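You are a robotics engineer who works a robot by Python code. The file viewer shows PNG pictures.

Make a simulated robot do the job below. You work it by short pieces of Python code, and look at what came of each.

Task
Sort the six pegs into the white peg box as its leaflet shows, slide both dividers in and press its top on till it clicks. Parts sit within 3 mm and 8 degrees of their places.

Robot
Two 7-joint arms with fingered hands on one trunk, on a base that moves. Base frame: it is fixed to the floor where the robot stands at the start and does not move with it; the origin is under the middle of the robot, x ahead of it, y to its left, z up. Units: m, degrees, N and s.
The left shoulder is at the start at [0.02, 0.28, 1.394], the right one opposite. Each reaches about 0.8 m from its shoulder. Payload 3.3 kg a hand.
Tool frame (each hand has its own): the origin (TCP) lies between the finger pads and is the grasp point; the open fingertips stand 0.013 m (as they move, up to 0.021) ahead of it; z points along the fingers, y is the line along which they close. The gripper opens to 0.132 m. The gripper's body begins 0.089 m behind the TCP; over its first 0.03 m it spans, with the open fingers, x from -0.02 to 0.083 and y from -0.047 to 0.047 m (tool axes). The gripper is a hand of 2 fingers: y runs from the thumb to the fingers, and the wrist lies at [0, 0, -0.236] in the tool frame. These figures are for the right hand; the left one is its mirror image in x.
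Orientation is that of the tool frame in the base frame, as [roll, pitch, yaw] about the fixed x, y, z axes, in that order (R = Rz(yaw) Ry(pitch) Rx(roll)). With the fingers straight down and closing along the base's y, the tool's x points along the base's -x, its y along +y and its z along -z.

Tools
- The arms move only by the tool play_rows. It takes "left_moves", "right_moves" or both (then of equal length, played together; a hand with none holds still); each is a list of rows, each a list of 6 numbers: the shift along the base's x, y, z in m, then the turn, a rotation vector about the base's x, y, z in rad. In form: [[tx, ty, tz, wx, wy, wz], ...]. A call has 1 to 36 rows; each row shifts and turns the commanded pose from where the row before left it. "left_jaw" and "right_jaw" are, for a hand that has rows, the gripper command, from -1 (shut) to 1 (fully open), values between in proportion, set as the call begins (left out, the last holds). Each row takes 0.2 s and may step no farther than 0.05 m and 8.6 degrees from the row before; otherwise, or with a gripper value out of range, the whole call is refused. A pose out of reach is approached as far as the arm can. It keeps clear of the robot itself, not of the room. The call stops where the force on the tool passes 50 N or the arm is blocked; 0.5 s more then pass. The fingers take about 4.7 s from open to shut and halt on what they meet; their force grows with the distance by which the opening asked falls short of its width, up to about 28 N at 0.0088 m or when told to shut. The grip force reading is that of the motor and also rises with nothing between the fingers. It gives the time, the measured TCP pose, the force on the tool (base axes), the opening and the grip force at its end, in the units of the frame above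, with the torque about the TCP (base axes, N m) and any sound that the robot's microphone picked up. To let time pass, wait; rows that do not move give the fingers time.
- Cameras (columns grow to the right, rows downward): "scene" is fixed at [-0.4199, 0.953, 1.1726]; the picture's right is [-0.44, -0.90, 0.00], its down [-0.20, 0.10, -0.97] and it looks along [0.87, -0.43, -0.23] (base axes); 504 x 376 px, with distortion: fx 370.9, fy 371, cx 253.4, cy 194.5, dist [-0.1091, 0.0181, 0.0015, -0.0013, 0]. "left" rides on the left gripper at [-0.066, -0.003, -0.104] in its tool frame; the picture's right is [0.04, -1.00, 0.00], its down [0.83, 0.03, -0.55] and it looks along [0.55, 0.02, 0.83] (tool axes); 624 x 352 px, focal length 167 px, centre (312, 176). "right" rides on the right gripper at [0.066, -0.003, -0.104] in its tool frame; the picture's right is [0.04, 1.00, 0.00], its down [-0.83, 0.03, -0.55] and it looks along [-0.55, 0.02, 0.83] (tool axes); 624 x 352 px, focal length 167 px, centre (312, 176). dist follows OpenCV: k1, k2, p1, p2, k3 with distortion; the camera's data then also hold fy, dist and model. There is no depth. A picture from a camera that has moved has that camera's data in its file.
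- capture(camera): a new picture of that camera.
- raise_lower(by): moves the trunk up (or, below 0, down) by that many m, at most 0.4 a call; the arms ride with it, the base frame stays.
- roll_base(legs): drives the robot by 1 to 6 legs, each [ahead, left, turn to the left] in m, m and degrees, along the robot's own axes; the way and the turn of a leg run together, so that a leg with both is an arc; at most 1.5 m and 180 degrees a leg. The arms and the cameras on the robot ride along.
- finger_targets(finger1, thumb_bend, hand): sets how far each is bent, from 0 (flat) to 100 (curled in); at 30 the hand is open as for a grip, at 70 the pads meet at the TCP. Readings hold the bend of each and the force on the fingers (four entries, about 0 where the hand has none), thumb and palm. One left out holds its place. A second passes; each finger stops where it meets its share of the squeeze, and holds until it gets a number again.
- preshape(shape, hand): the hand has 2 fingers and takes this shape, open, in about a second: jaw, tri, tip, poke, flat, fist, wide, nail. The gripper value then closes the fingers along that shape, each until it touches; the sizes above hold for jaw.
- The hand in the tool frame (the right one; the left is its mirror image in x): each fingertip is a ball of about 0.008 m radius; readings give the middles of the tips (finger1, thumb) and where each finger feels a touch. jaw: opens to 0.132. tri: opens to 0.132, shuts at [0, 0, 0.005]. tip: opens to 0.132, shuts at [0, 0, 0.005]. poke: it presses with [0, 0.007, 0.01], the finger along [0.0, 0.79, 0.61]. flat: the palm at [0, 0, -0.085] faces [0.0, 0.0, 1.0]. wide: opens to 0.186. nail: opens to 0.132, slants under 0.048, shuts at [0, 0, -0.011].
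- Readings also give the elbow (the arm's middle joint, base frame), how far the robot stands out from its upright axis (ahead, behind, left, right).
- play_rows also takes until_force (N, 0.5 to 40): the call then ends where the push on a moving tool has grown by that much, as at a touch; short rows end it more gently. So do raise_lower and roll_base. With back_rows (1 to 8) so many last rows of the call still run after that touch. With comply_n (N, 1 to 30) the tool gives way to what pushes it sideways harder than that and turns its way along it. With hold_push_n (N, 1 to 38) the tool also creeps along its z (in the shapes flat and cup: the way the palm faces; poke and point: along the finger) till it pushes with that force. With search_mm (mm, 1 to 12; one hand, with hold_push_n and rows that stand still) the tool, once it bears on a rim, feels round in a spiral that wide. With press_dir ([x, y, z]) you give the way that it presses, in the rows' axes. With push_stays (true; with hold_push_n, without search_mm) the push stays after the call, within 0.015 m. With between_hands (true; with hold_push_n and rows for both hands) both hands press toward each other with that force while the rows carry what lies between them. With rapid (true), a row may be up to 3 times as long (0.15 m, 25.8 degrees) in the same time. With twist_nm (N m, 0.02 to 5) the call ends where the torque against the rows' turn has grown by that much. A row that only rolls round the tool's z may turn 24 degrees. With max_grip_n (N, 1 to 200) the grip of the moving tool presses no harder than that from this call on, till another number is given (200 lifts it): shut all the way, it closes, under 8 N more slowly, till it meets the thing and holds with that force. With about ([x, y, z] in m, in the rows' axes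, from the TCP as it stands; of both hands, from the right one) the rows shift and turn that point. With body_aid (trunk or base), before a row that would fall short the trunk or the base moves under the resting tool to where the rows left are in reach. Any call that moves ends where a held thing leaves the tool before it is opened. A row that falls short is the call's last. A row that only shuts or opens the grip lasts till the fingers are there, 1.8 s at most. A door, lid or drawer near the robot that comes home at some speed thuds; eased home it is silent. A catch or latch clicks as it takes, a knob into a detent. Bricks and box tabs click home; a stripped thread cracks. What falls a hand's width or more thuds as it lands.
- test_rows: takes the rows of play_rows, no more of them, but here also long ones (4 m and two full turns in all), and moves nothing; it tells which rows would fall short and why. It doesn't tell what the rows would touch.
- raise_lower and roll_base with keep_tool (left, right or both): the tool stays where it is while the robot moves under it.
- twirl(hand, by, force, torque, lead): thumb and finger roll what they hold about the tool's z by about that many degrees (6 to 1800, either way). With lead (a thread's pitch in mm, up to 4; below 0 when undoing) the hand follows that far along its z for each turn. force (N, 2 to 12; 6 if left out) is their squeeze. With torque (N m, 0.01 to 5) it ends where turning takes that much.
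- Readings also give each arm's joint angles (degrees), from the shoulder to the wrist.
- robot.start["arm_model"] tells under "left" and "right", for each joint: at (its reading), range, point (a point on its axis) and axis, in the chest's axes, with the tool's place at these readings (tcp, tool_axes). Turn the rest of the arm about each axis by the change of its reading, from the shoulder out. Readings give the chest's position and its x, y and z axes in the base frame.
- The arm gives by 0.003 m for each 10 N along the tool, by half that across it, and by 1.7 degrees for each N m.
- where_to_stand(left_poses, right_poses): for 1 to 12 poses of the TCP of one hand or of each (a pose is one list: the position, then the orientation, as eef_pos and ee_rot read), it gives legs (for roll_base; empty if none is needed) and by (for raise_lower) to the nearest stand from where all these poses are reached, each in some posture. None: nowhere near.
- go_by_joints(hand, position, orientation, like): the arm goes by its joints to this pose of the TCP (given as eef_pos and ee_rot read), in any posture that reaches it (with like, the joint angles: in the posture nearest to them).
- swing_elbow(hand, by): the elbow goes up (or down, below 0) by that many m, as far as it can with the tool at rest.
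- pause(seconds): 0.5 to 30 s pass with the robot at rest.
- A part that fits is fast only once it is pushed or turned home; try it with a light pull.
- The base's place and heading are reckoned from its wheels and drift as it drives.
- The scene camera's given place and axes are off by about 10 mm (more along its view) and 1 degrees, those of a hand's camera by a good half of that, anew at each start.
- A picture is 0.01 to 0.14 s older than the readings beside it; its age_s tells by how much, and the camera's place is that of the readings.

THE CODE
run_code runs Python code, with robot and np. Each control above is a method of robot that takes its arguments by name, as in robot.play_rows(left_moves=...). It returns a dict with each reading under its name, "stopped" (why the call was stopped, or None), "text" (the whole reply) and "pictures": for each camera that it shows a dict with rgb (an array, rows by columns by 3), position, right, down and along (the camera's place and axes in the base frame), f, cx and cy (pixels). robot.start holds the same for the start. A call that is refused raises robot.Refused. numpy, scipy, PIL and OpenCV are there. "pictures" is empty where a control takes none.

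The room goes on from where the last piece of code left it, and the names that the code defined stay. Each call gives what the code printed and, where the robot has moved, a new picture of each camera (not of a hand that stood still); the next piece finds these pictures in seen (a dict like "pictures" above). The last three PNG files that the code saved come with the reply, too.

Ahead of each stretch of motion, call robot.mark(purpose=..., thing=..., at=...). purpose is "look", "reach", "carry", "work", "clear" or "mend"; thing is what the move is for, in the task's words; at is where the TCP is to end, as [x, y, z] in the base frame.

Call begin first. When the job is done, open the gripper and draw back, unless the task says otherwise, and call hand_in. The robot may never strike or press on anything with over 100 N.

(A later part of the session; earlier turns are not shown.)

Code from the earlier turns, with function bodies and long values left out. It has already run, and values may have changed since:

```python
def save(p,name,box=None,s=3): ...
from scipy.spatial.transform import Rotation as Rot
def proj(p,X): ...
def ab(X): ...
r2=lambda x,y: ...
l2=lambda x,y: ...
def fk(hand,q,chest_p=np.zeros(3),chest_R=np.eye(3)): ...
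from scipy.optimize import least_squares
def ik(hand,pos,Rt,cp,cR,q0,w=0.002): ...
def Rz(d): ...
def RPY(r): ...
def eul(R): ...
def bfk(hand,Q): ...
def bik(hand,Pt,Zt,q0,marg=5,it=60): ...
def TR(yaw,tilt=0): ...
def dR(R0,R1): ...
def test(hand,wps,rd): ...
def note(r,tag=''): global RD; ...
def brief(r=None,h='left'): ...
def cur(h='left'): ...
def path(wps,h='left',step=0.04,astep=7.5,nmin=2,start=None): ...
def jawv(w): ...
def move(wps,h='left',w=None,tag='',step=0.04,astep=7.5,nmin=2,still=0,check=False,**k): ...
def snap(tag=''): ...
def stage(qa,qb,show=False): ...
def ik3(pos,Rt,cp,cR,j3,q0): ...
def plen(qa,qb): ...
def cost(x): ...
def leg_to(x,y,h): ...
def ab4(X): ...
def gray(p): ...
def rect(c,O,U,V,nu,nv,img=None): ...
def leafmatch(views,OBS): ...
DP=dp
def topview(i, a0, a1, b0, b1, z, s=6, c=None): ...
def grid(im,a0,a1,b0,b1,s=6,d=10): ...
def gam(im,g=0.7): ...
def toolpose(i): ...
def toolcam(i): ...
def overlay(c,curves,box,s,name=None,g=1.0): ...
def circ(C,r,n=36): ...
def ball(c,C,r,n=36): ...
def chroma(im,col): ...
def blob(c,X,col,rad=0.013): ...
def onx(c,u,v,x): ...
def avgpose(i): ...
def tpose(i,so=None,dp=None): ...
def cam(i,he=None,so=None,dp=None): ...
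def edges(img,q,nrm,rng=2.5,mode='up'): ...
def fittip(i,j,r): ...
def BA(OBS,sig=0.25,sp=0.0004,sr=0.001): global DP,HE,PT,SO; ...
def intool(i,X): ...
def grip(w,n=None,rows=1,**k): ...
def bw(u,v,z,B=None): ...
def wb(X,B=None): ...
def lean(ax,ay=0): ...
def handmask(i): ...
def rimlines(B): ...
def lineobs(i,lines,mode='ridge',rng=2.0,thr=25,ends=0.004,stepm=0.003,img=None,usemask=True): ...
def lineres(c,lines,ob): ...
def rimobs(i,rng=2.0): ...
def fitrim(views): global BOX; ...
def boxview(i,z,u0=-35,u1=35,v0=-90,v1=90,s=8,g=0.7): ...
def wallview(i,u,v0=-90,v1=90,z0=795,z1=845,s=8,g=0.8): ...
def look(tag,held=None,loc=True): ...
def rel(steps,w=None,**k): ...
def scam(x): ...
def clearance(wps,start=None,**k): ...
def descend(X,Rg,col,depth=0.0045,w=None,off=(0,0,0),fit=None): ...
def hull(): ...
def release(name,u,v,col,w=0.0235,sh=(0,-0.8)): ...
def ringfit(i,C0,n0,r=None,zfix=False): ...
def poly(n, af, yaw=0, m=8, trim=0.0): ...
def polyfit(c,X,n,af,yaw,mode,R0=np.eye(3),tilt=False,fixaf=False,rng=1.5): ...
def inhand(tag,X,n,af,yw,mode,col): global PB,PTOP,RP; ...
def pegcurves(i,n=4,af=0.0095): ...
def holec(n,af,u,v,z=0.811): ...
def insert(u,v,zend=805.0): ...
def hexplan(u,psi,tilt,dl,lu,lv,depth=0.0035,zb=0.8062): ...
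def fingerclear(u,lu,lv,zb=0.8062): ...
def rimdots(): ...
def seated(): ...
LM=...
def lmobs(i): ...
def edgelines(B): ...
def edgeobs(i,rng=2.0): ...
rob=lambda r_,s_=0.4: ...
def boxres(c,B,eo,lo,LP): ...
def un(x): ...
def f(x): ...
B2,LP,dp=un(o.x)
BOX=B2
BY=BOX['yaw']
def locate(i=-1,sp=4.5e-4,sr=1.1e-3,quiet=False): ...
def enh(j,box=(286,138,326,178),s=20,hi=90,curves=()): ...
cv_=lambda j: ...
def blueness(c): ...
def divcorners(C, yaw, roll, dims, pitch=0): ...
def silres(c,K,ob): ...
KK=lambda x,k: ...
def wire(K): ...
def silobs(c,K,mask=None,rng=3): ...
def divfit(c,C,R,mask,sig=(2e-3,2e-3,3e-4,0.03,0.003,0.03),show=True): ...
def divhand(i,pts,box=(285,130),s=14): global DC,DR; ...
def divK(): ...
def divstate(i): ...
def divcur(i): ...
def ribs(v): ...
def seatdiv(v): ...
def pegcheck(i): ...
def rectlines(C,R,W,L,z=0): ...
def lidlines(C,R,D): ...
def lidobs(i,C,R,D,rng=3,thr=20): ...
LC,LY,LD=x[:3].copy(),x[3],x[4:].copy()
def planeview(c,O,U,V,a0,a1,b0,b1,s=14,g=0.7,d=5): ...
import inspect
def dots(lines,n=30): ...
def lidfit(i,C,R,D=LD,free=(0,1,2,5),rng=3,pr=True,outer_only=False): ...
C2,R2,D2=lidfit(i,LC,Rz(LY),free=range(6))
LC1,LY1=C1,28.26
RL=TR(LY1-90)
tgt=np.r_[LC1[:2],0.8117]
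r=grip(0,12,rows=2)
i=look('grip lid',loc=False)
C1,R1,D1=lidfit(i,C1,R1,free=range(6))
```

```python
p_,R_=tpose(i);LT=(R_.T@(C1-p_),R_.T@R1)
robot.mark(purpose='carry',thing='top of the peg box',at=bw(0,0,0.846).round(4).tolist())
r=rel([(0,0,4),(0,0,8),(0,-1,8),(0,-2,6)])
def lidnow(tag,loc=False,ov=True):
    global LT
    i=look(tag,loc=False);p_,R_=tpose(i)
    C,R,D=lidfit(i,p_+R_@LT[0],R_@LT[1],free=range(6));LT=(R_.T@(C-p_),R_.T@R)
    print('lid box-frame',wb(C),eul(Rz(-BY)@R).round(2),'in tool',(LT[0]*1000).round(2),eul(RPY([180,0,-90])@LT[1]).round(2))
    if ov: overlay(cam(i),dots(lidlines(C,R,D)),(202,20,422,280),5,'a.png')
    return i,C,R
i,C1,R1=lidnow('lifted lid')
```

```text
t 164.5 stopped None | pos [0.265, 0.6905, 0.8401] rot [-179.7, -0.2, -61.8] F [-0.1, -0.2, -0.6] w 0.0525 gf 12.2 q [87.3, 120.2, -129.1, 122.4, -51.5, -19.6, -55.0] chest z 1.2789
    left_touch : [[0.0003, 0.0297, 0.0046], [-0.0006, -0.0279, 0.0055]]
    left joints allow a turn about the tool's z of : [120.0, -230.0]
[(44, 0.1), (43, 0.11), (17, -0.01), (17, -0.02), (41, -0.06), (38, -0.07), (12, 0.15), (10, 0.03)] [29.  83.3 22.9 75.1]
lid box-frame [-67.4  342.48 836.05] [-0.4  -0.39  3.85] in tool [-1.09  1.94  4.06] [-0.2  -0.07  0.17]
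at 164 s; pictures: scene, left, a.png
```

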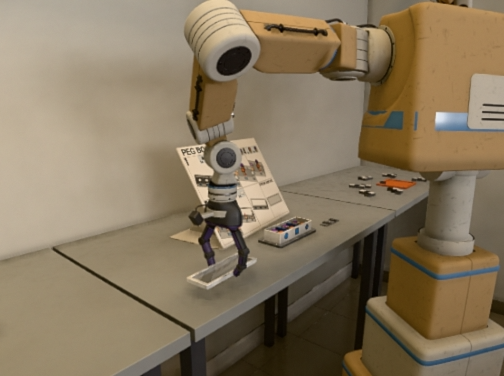

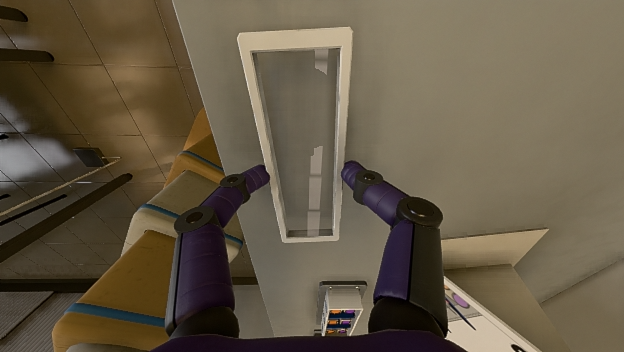

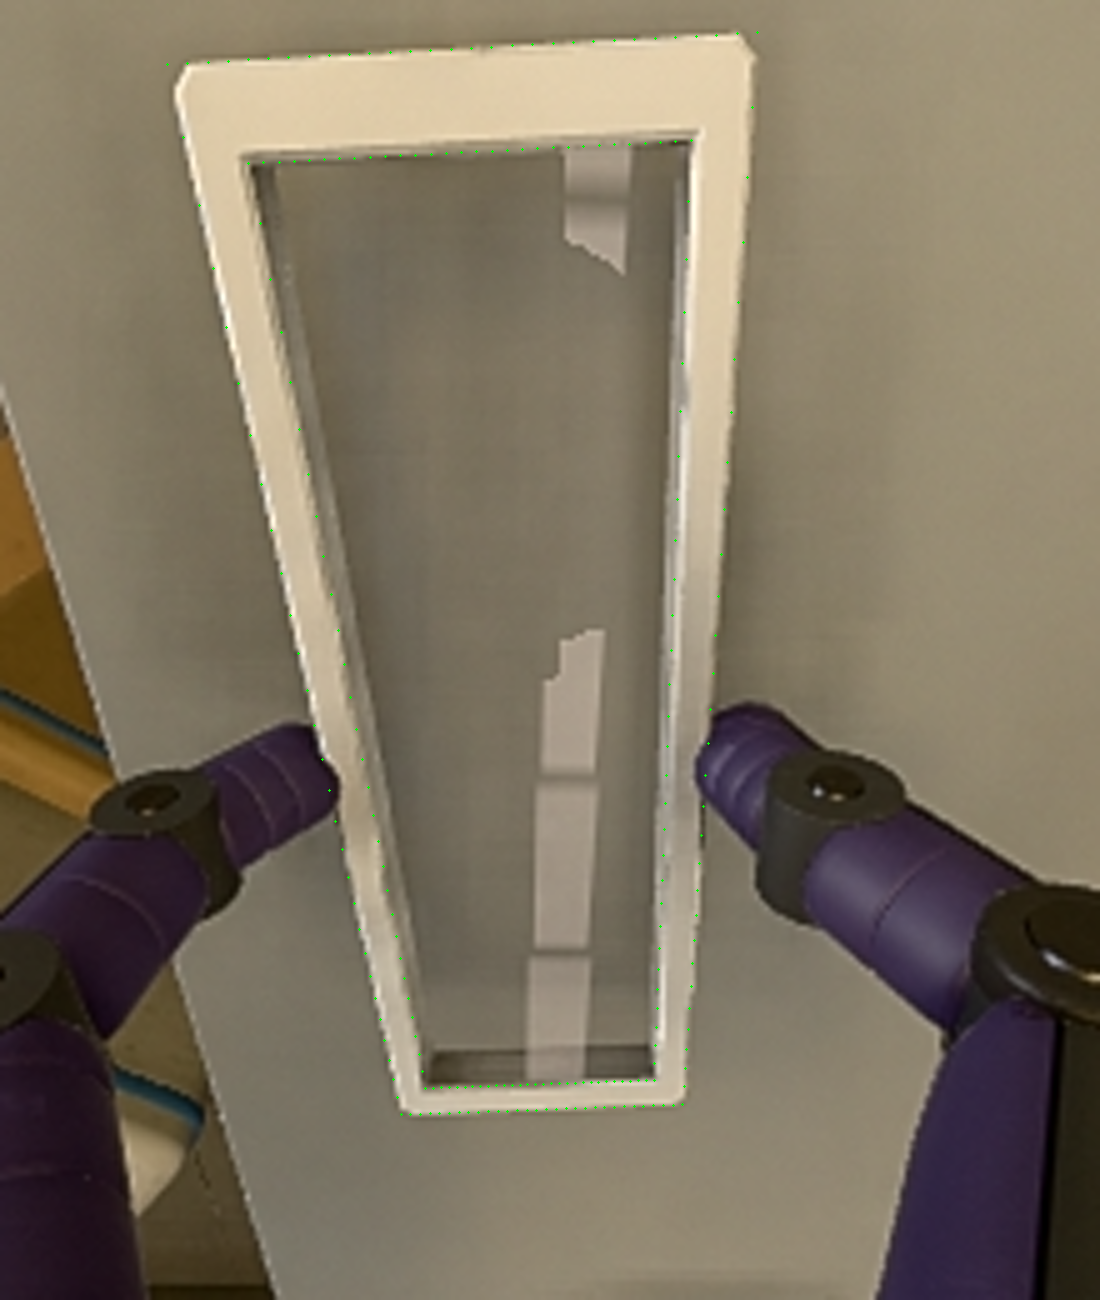

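```python
def toolfor(C,R=None):
    R=Rz(BY) if R is None else R;Rt=R@LT[1].T;return (np.array(C)-Rt@LT[0],Rt)
def go(wps,step=0.03,still=1,check=True,nmin=2,**k):
    rows=path(wps,step=step,start=tpose(-1),nmin=nmin)+[[0]*6]*still
    if check:
        t=robot.test_rows(left_moves=rows)['text']
        if 'every row is in reach' not in t: print(t);raise RuntimeError
    r=note(robot.play_rows(left_moves=rows,**k));brief();return r
wps=[toolfor(bw(-0.058,0.29,0.872),Rz(BY+3.2)),toolfor(bw(-0.028,0.14,0.893),Rz(BY+1.5)),toolfor(bw(0,0,0.884))]
print(clearance(wps))
r=go(wps,step=0.03)
i,C1,R1=lidnow('hover lid',ov=False)
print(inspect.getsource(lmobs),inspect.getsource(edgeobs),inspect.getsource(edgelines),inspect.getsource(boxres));print({k:wb(v) for k,v in LP.items()})
overlay(cam(i),dots(edgelines(BOX))+[np.array(list(LP.values()))],(222,20,402,260),6,'a.png');
```

```text
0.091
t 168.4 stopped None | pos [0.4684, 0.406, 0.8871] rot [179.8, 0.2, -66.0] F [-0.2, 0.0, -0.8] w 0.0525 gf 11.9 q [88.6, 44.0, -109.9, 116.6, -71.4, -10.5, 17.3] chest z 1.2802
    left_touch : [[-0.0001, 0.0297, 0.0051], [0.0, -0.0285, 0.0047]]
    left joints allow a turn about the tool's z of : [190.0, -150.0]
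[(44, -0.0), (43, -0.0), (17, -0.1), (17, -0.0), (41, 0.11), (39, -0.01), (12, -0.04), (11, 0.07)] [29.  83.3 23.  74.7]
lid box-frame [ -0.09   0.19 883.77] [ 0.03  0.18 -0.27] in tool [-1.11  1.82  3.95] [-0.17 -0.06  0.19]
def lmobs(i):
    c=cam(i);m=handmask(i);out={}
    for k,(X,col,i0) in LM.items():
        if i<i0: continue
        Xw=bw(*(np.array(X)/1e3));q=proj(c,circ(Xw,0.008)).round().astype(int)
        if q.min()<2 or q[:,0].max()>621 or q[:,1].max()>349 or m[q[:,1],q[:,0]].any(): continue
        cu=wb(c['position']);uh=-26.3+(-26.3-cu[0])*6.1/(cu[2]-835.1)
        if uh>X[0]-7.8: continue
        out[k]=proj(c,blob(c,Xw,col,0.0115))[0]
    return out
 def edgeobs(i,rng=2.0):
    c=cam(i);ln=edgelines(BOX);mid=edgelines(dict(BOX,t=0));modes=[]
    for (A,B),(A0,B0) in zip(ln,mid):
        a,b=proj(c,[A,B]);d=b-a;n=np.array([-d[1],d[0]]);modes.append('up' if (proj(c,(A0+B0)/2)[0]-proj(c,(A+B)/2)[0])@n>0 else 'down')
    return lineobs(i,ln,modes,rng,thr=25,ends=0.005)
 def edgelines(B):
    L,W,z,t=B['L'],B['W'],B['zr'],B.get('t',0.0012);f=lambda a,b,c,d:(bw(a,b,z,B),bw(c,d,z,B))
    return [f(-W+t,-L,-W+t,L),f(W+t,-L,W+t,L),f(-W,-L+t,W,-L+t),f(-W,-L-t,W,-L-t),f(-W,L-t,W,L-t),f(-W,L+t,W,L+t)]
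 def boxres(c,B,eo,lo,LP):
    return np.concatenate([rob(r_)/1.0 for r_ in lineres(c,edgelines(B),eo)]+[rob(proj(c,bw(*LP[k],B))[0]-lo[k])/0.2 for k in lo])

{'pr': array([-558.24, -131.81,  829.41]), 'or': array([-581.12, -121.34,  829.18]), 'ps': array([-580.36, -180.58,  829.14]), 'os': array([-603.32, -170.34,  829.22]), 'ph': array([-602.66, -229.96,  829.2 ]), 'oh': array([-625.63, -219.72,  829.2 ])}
at 168 s; pictures: scene, left, a.png
```

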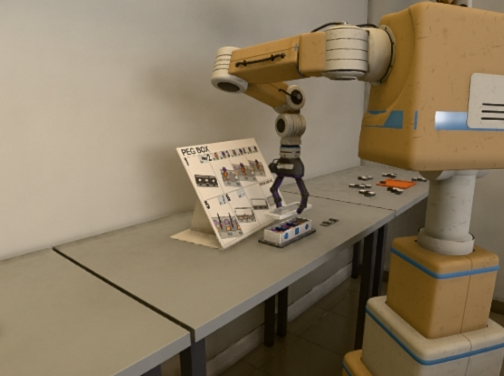

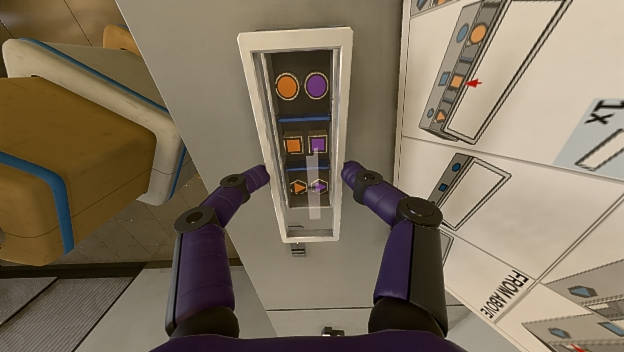

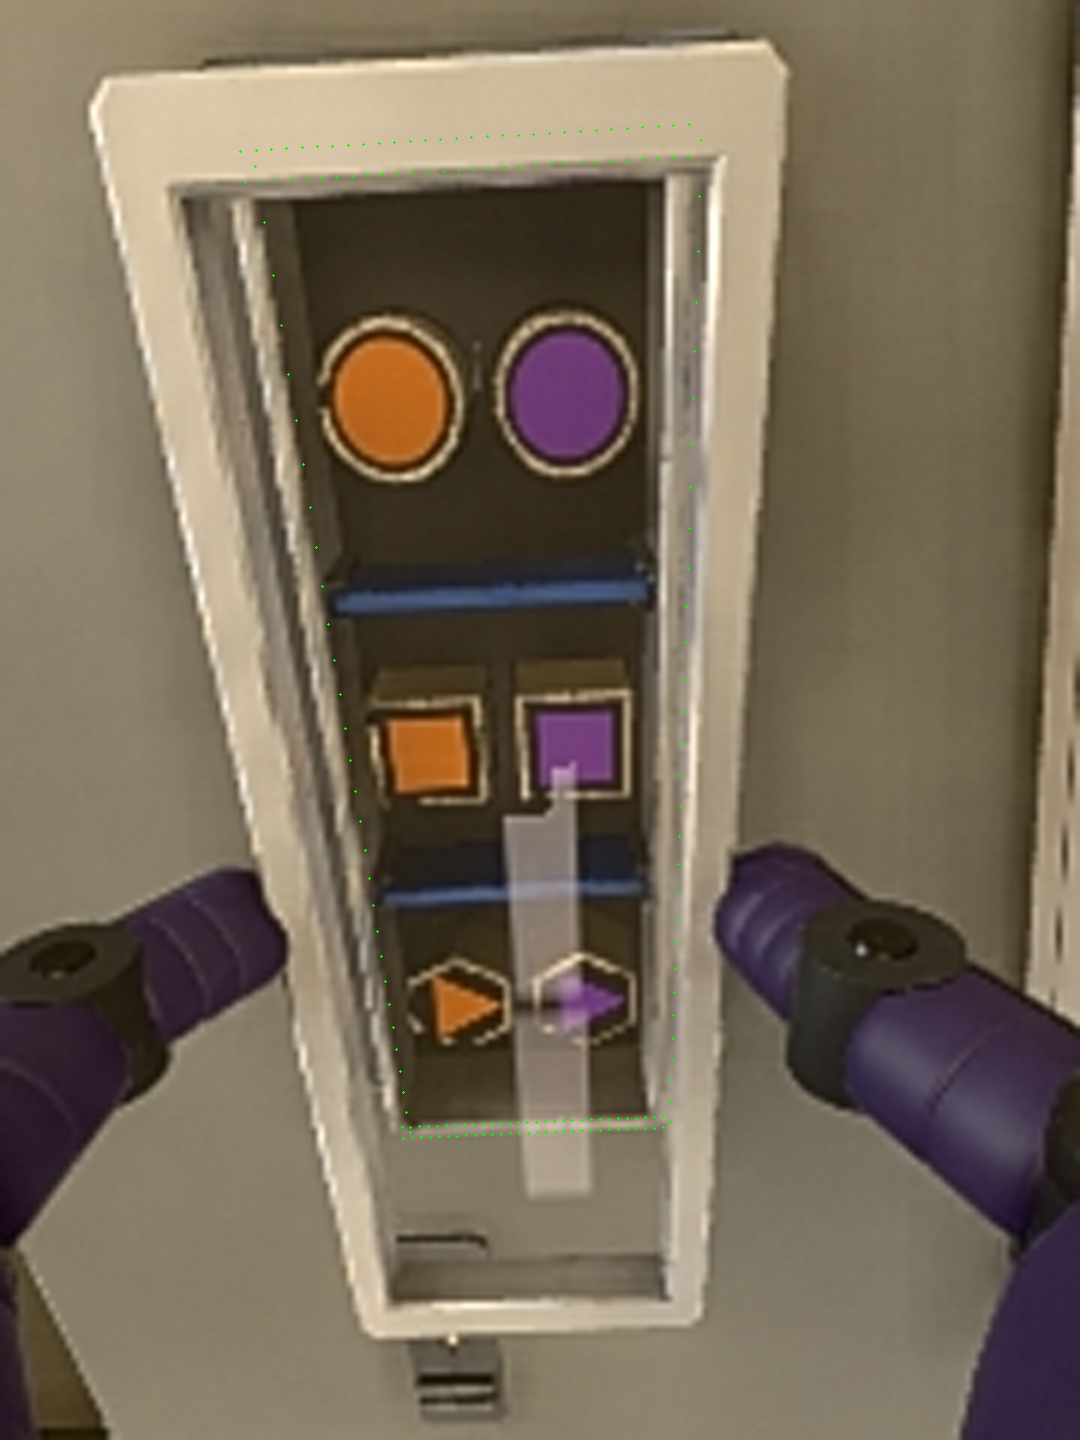

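```python
print({k:(np.array(v)*1000).round(2) for k,v in LP.items()}); print(LM)
def loc2(i,keys=('pr','or','os','oh'),rim=True,pr=True):
    DP[i]=np.zeros(6);W,L,z=BOX['W'],BOX['L'],BOX['zr']
    ln=[(bw(-W,-0.06,z),bw(-W,0.078,z)),(bw(W,-0.06,z),bw(W,0.078,z)),(bw(-W,-L,z),bw(W,-L,z))] if rim else []
    for it in range(2):
        c=cam(i)
        lo={k:proj(c,blob(c,bw(*LP[k]),LM[k][1],0.0115))[0] for k in keys}
        eo=lineobs(i,ln,'ridge',2.0,thr=8,usemask=False) if rim else []
        def f(x):
            c=cam(i,dp={i:x})
            return np.concatenate([rob(r_)/1.0 for r_ in lineres(c,ln,eo)]+[rob(proj(c,bw(*LP[k]))[0]-lo[k])/0.2 for k in lo]+[x/([6e-4]*3+[1.5e-3]*3)])
        DP[i]=least_squares(f,DP[i],x_scale=1e-3).x
    c=cam(i)
    if pr: print('dp',(DP[i]*1000).round(2),[(len(r_),round(float(np.median(r_)),2),round(float(np.std(r_)),2)) for r_ in lineres(c,ln,eo)],{k:(proj(c,bw(*LP[k]))[0]-lo[k]).round(2) for k in lo})
    p_,R_=tpose(i);print('  lid in box',wb(p_+R_@LT[0]),eul(Rz(-BY)@R_@LT[1]).round(2))
    return ln
loc2(i,rim=False);loc2(i,keys=());ln=loc2(i)
overlay(cam(i),dots(ln)+[np.array([bw(*v) for v in LP.values()])],(242,40,362,220),8,'a.png');
```

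```text
{'pr': array([ 12.56,  53.84, 829.41]), 'or': array([-12.6 ,  53.88, 829.18]), 'ps': array([ 12.63,   0.29, 829.14]), 'os': array([-12.51,   0.09, 829.22]), 'ph': array([ 12.8, -53.9, 829.2]), 'oh': array([-12.35, -54.1 , 829.2 ])}
{'pr': ([12.5, 53.9, 829.0], 'p', 13), 'or': ([-12.6, 54, 829.0], 'o', 21), 'ps': ([12.4, 0.3, 829.0], 'p', 28), 'os': ([-12.7, 0.1, 829.0], 'o', 35), 'ph': ([12.8, -53.9, 829.2], 'p', 45), 'oh': ([-12.35, -54.1, 829.2], 'o', 54)}
dp [ 0.97  0.07  0.11 -0.04 -0.32  1.07] [] {'pr': array([-0.15, -0.34]), 'or': array([0.03, 0.21]), 'os': array([0.19, 0.12]), 'oh': array([0.08, 0.  ])}
  lid in box [  0.82  -0.15 883.88] [ 0.02  0.17 -0.2 ]
dp [ 1.56  0.45  0.08  0.13 -0.54 -1.15] [(44, -0.14, 0.6), (44, -0.08, 0.5), (16, -0.11, 0.23)] {}
  lid in box [  1.52  -0.04 883.85] [ 0.02  0.15 -0.33]
dp [ 1.15  0.18  0.19  0.04 -0.24  0.56] [(44, -0.7, 0.65), (44, -0.61, 0.62), (16, -0.02, 0.23)] {'pr': array([-0.44, -0.3 ]), 'or': array([-0.23,  0.26]), 'os': array([-0.  ,  0.13]), 'oh': array([-0.07, -0.  ])}
  lid in box [  1.03  -0.13 883.96] [ 0.02  0.17 -0.23]
at 168 s; pictures: a.png
```

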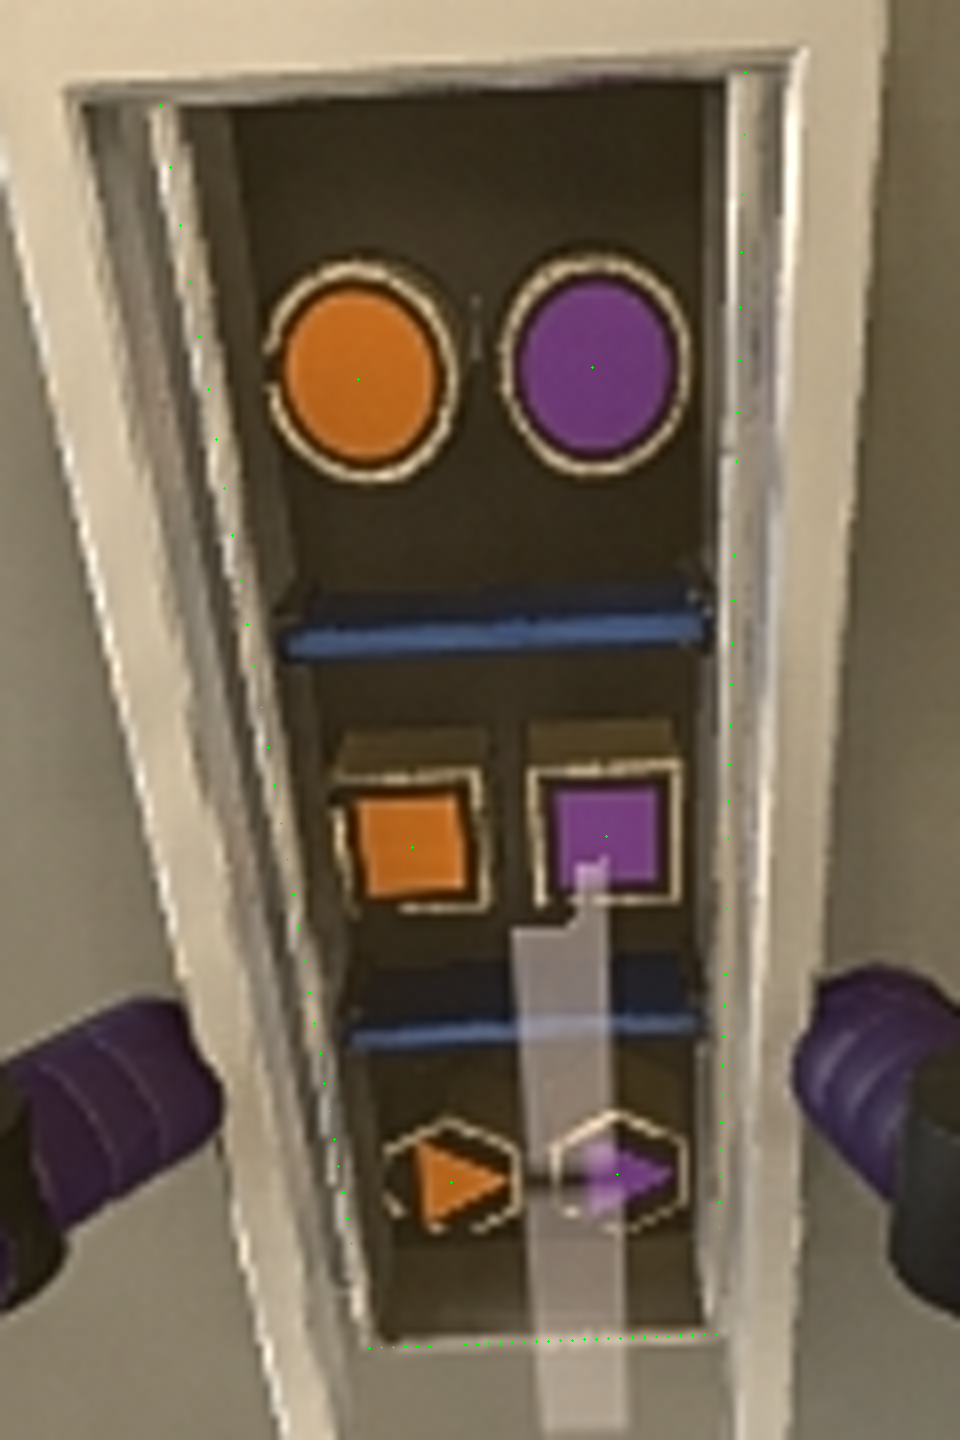

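```python
r=go([toolfor(bw(0,0,0.866)),toolfor(bw(0,0,0.851))],step=0.008)
i,C1,R1=lidnow('pre lid',ov=False)
loc2(i,rim=False)
overlay(cam(i),[np.array([bw(*v) for v in LP.values()])],(222,20,402,260),6,'a.png');
ps=robot.capture(camera='scene')['pictures']['scene'];pr=robot.capture(camera='right')['pictures']['right']
save(ps,'b.png',(245,190,330,255),12);save(pr,'c.png',(504,80,624,180),9)
```

```text
t 169.9 stopped None | pos [0.4673, 0.4058, 0.8542] rot [-179.7, 0.2, -65.3] F [-1.6, 0.9, -0.3] w 0.0525 gf 12.2 q [83.5, 42.7, -111.3, 112.7, -67.8, -15.0, 14.9] chest z 1.2802
    left_touch : [[-0.0002, 0.0299, 0.005], [0.0005, -0.0285, 0.005]]
    left joints allow a turn about the tool's z of : [190.0, -160.0]
[(44, 0.0), (43, 0.08), (17, -0.01), (15, -0.0), (41, 0.04), (40, 0.02), (12, -0.17), (12, -0.03)] [29.  83.3 22.9 74.9]
lid box-frame [ -0.98   0.5  850.27] [ 0.04 -0.25  0.37] in tool [-1.08  1.76  3.93] [-0.13  0.06  0.19]
dp [ 1.23  0.45  0.66 -0.08 -0.12  1.18] [] {'pr': array([-0.08, -0.37]), 'or': array([0.03, 0.13]), 'os': array([0.09, 0.26]), 'oh': array([0.13, 0.01])}
  lid in box [  0.31   0.4  850.92] [ 0.03 -0.26  0.43]
at 170 s; pictures: scene, left, a.png, b.png, c.png
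```

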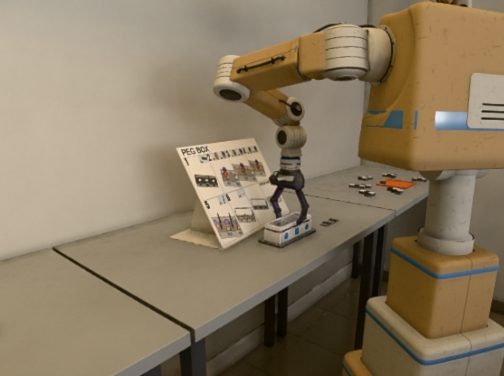

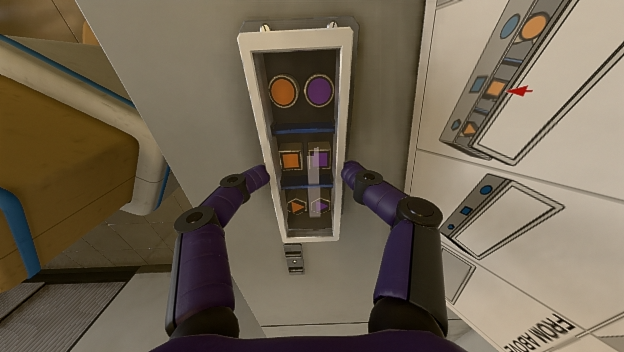

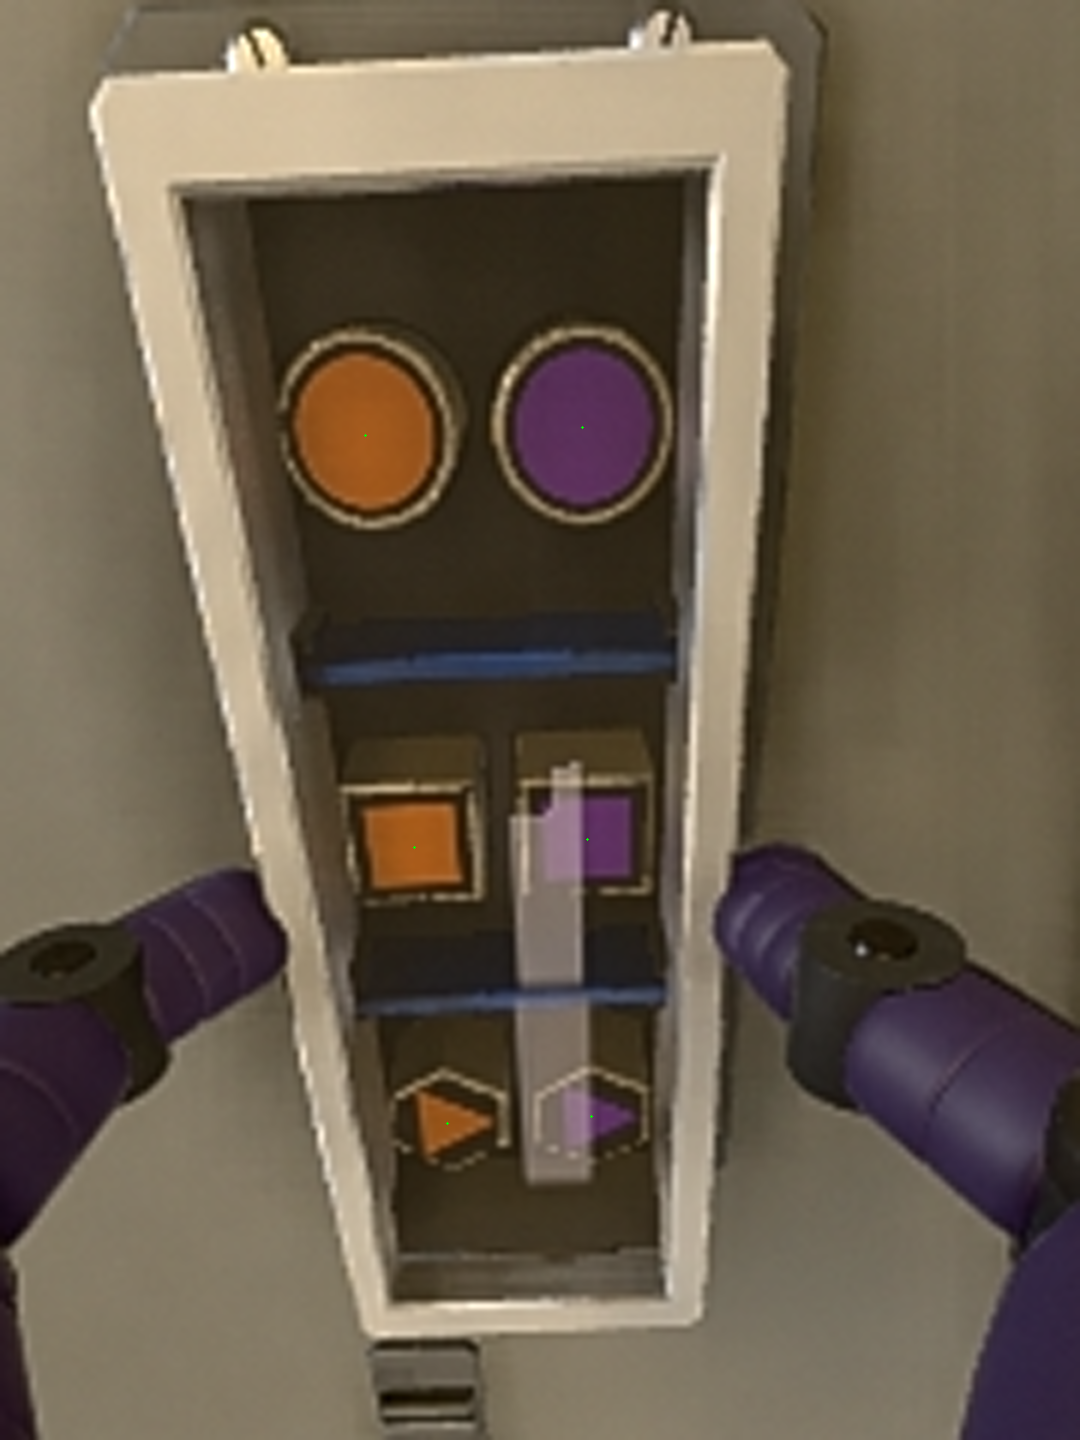

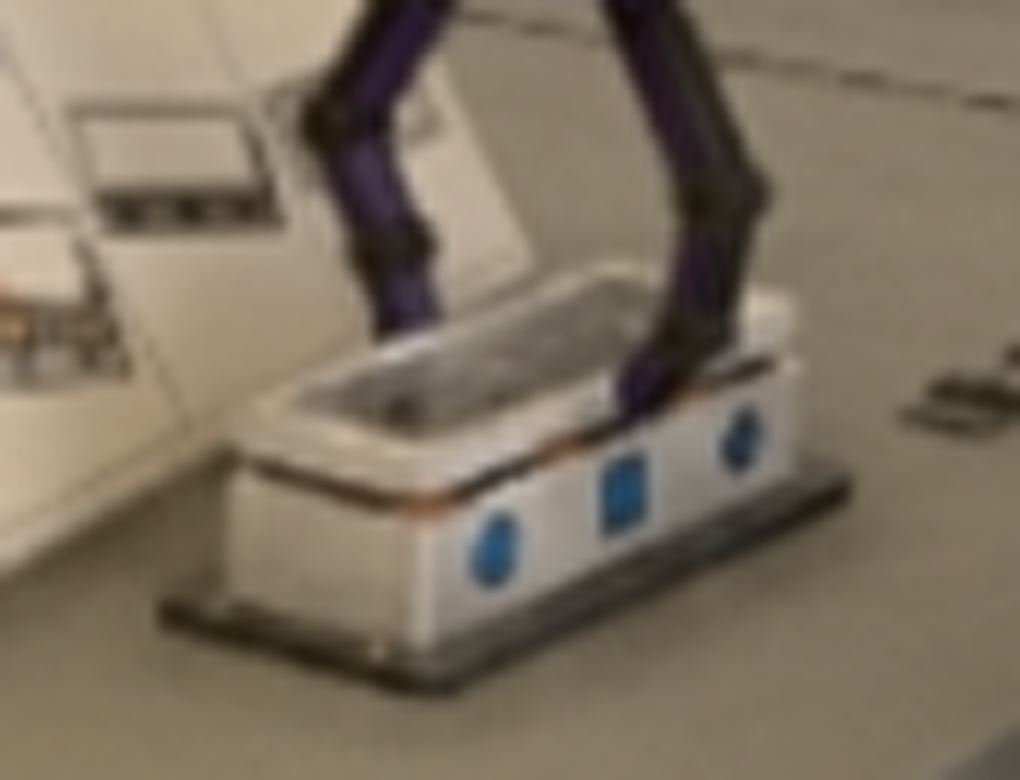

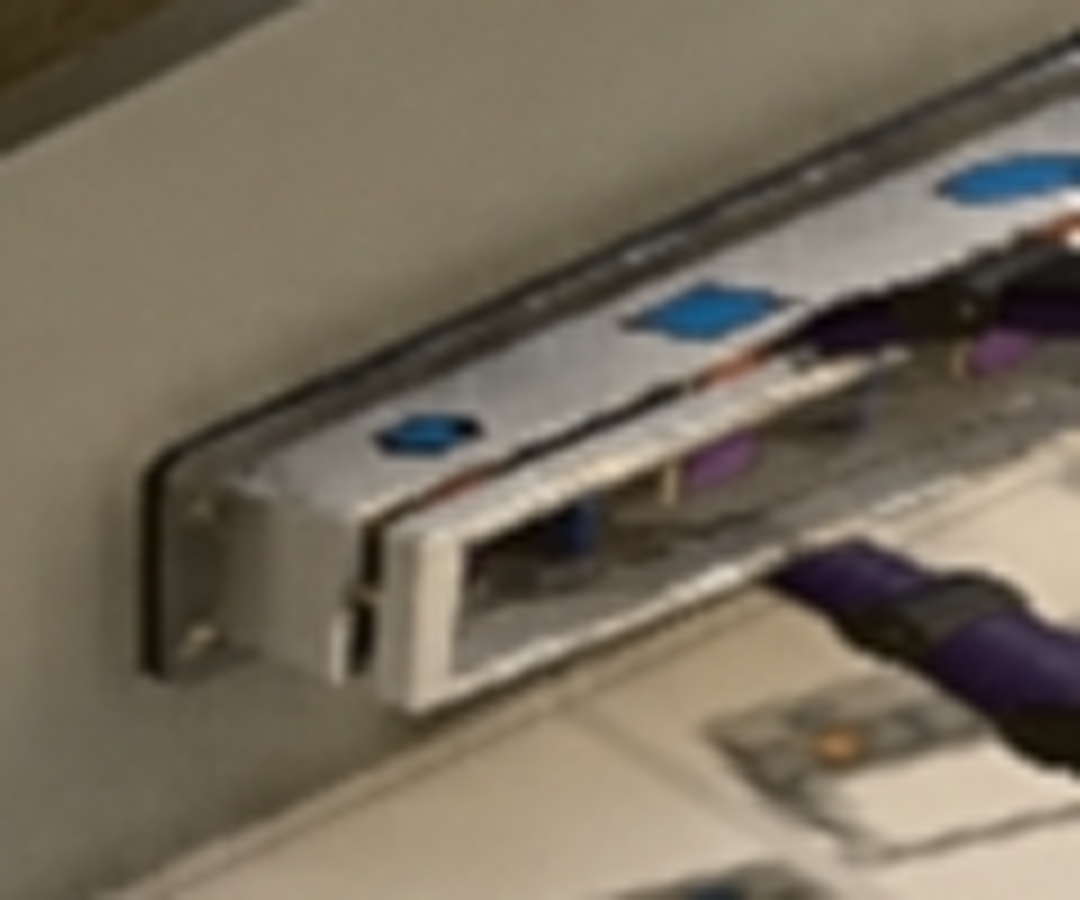

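```python
r=rel([(-0.15,-0.15,-2,0,0.1,-0.15),(-0.15,-0.15,-2,0,0.05,-0.15),(0,0,-1.5),(0,0,-1.5),(0,0,-1.5),(0,0,-1.5),(0,0,-1.5),(0,0,-1.5),(0,0,-1.5),(0,0,0)],until_force=5)
print(r['text'].split('\n')[-3:],r['left_wrist_torque'],r['left_finger forces'])
i,C1,R1=lidnow('on lid',ov=False)
loc2(i,rim=False)
def views(i):
    overlay(cam(i),[np.array([bw(*v) for v in LP.values()])],(222,20,402,260),5,'a.png');
    ps=robot.capture(camera='scene')['pictures']['scene'];pr=robot.capture(camera='right')['pictures']['right']
    save(ps,'b.png',(245,190,330,255),12);save(pr,'c.png',(504,80,624,180),9)
views(i)
```

```text
t 171.8 stopped stopped in row 7 (left hand): the force on the tool changed by as much as was asked; the commanded pose now lies on the row's line, as far along as the tool got | pos [0.4678, 0.4061, 0.8477] rot [-179.7, 0.2, -65.8] F [0.5, 0.5, 1.9] w 0.0525 gf 11.8 q [82.4, 42.4, -111.5, 111.6, -66.9, -15.6, 13.5] chest z 1.2802
    left_touch : [[0.0, 0.0307, 0.0052], [0.0001, -0.0284, 0.0052]]
    left joints allow a turn about the tool's z of : [190.0, -160.0]
    stopped in row 7 (left hand) : the force on the tool changed by as much as was asked; the commanded pose now lies on the row's line, as far along as the tool got
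['chest position: [0.1049, 0.191, 1.2802]', 'chest axes: [[0.9773, -0.2117, -0.012], [0.2118, 0.9773, 0.0003], [0.0117, -0.0028, 0.9999]]', "stopped in row 7 (left hand): the force on the tool changed by as much as was asked; the commanded pose now lies on the row's line, as far along as the tool got"] [-0.03, 0.0, 0.02] [11.5, 0.0, 0.1, 0.1, 11.5, 0.1]
[(44, 0.1), (43, 0.1), (17, 0.01), (16, 0.01), (40, -0.11), (36, -0.65), (12, -0.14), (12, -0.01)] [29.  83.3 22.8 74.9]
lid box-frame [ -1.03   0.73 844.23] [-0.   -0.4  -0.16] in tool [-1.06  1.85  3.55] [-0.21 -0.09  0.14]
dp [ 1.   -0.35  0.45  0.08  0.02  0.99] [] {'pr': array([ 0.04, -0.18]), 'or': array([-0.11,  0.17]), 'os': array([0.11, 0.11]), 'oh': array([ 0.08, -0.04])}
  lid in box [ -0.27  -0.   844.68] [ 0.  -0.4 -0.1]
at 172 s; pictures: scene, left, a.png, b.png, c.png
```

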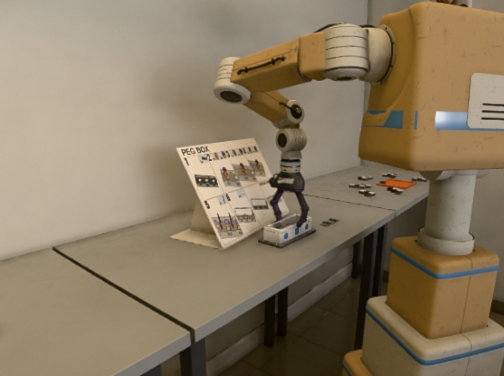

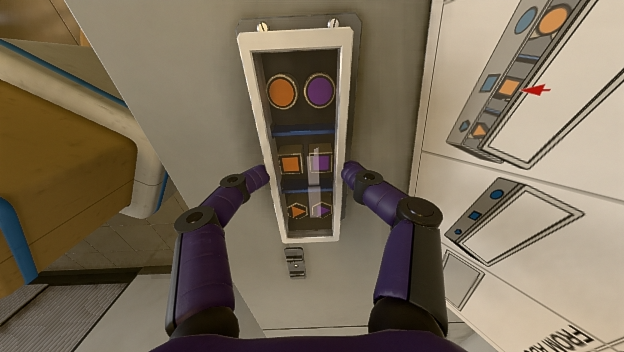

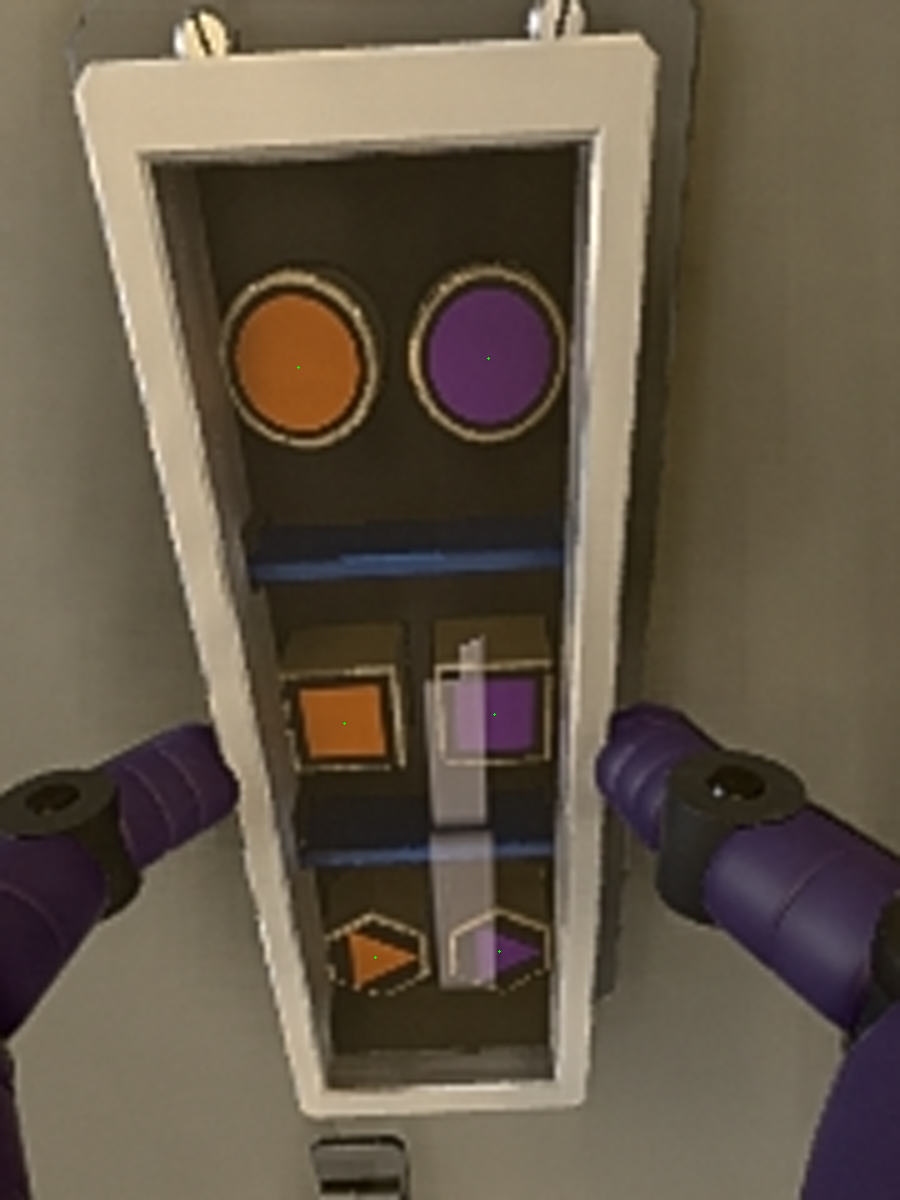

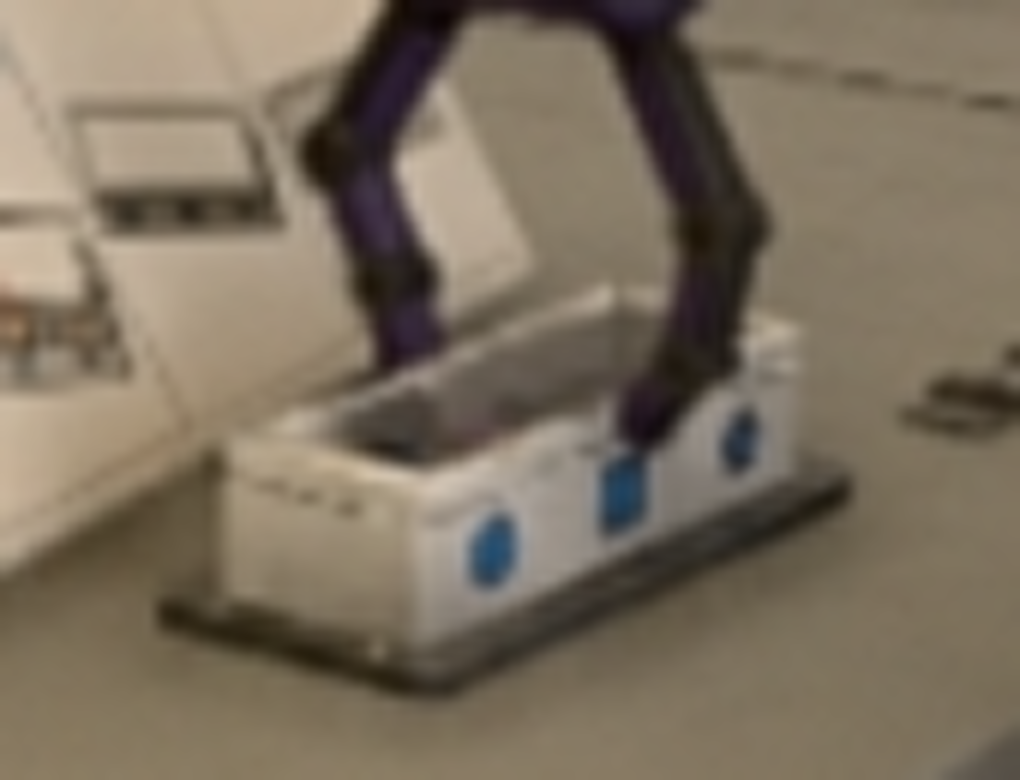

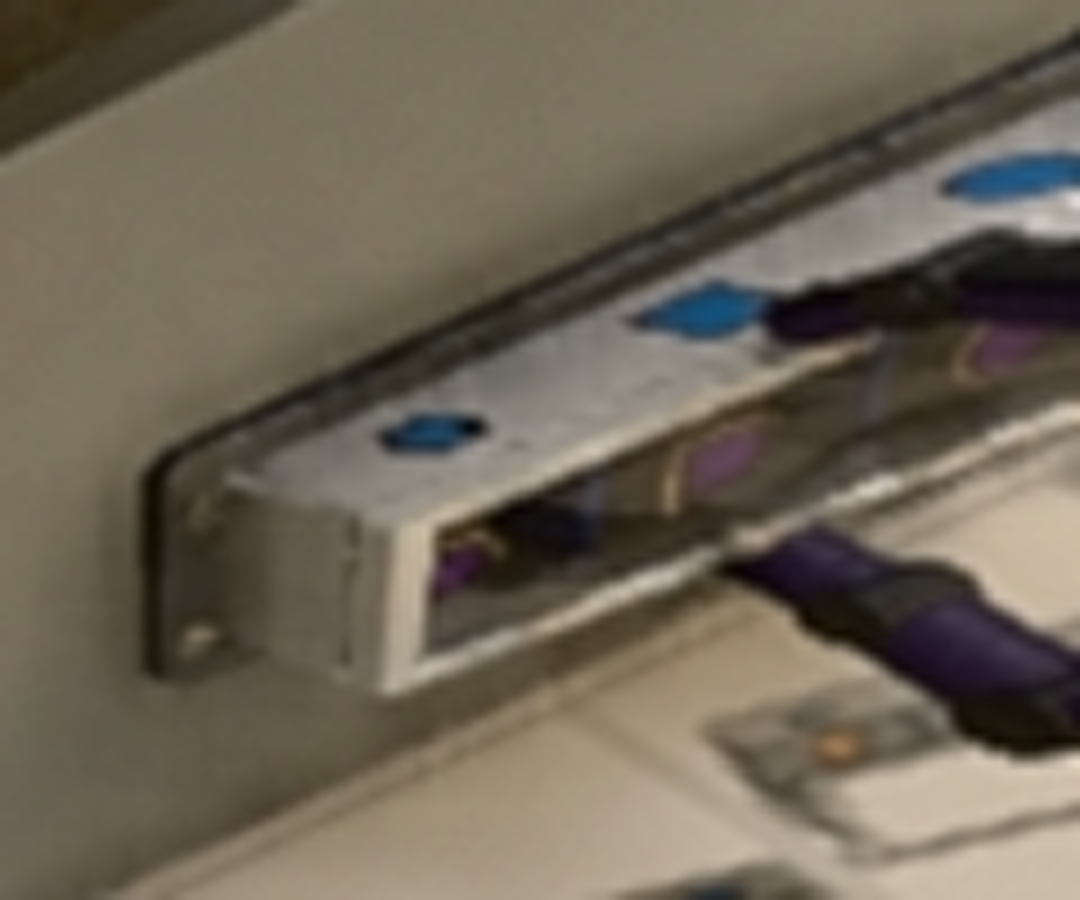

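```python
robot.mark(purpose='work',thing='top of the peg box (press on till it clicks)',at=bw(0.0015,0,0.845).round(4).tolist())
r=rel([(0,0,-0.5)]+[(0,0,-1.0)]*8+[(0,0,0)]*3,w=0,max_grip_n=18,until_force=22)
print(r['text'].split('\n')[-3:],r['left_wrist_torque'],r['left_finger forces'],r['left_fingertips'])
i,C1,R1=lidnow('press lid',ov=False)
loc2(i,rim=False);views(i)
```

```text
t 174.3 stopped None | pos [0.4683, 0.4057, 0.8447] rot [-179.7, 0.2, -65.8] F [-1.9, 1.6, 17.4] w 0.0527 gf 18.3 q [82.0, 42.2, -111.5, 110.6, -66.5, -15.6, 12.7] chest z 1.2797
    left_mean force : [-2.05, 2.33, 17.87]
    left_touch : [[-0.0008, 0.0323, 0.0049], [-0.0009, -0.0275, 0.0043]]
    right_mean force : [0.21, -0.19, -0.5]
    left joints allow a turn about the tool's z of : [190.0, -160.0]
['stands out: [0.387, 0.306, 0.524, 0.565]', 'chest position: [0.1038, 0.1898, 1.2797]', 'chest axes: [[0.9773, -0.2117, -0.0109], [0.2117, 0.9773, 0.0008], [0.0104, -0.0031, 0.9999]]'] [0.0, 0.07, 0.0] [20.1, 0.0, 0.1, 0.1, 19.4, 0.0] [[0.0004, 0.0362, 0.0047], [-0.0004, -0.0319, 0.0046]]
[(43, 0.09), (44, 0.1), (17, 0.0), (17, 0.01), (40, -0.05), (38, 0.05), (12, -0.13), (12, -0.12)] [29.  83.3 22.9 75. ]
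lid box-frame [ -1.31  -0.27 843.66] [ 0.06 -0.29 -0.2 ] in tool [-1.33  2.43  1.25] [-0.18  0.02  0.17]
dp [1.16 0.31 0.65 0.11 0.04 1.29] [] {'pr': array([ 0.05, -0.26]), 'or': array([-0.14,  0.17]), 'os': array([0.11, 0.14]), 'oh': array([ 0.14, -0.02])}
  lid in box [ -0.13  -0.47 844.3 ] [ 0.07 -0.29 -0.12]
at 174 s; pictures: scene, a.png, b.png, c.png
```

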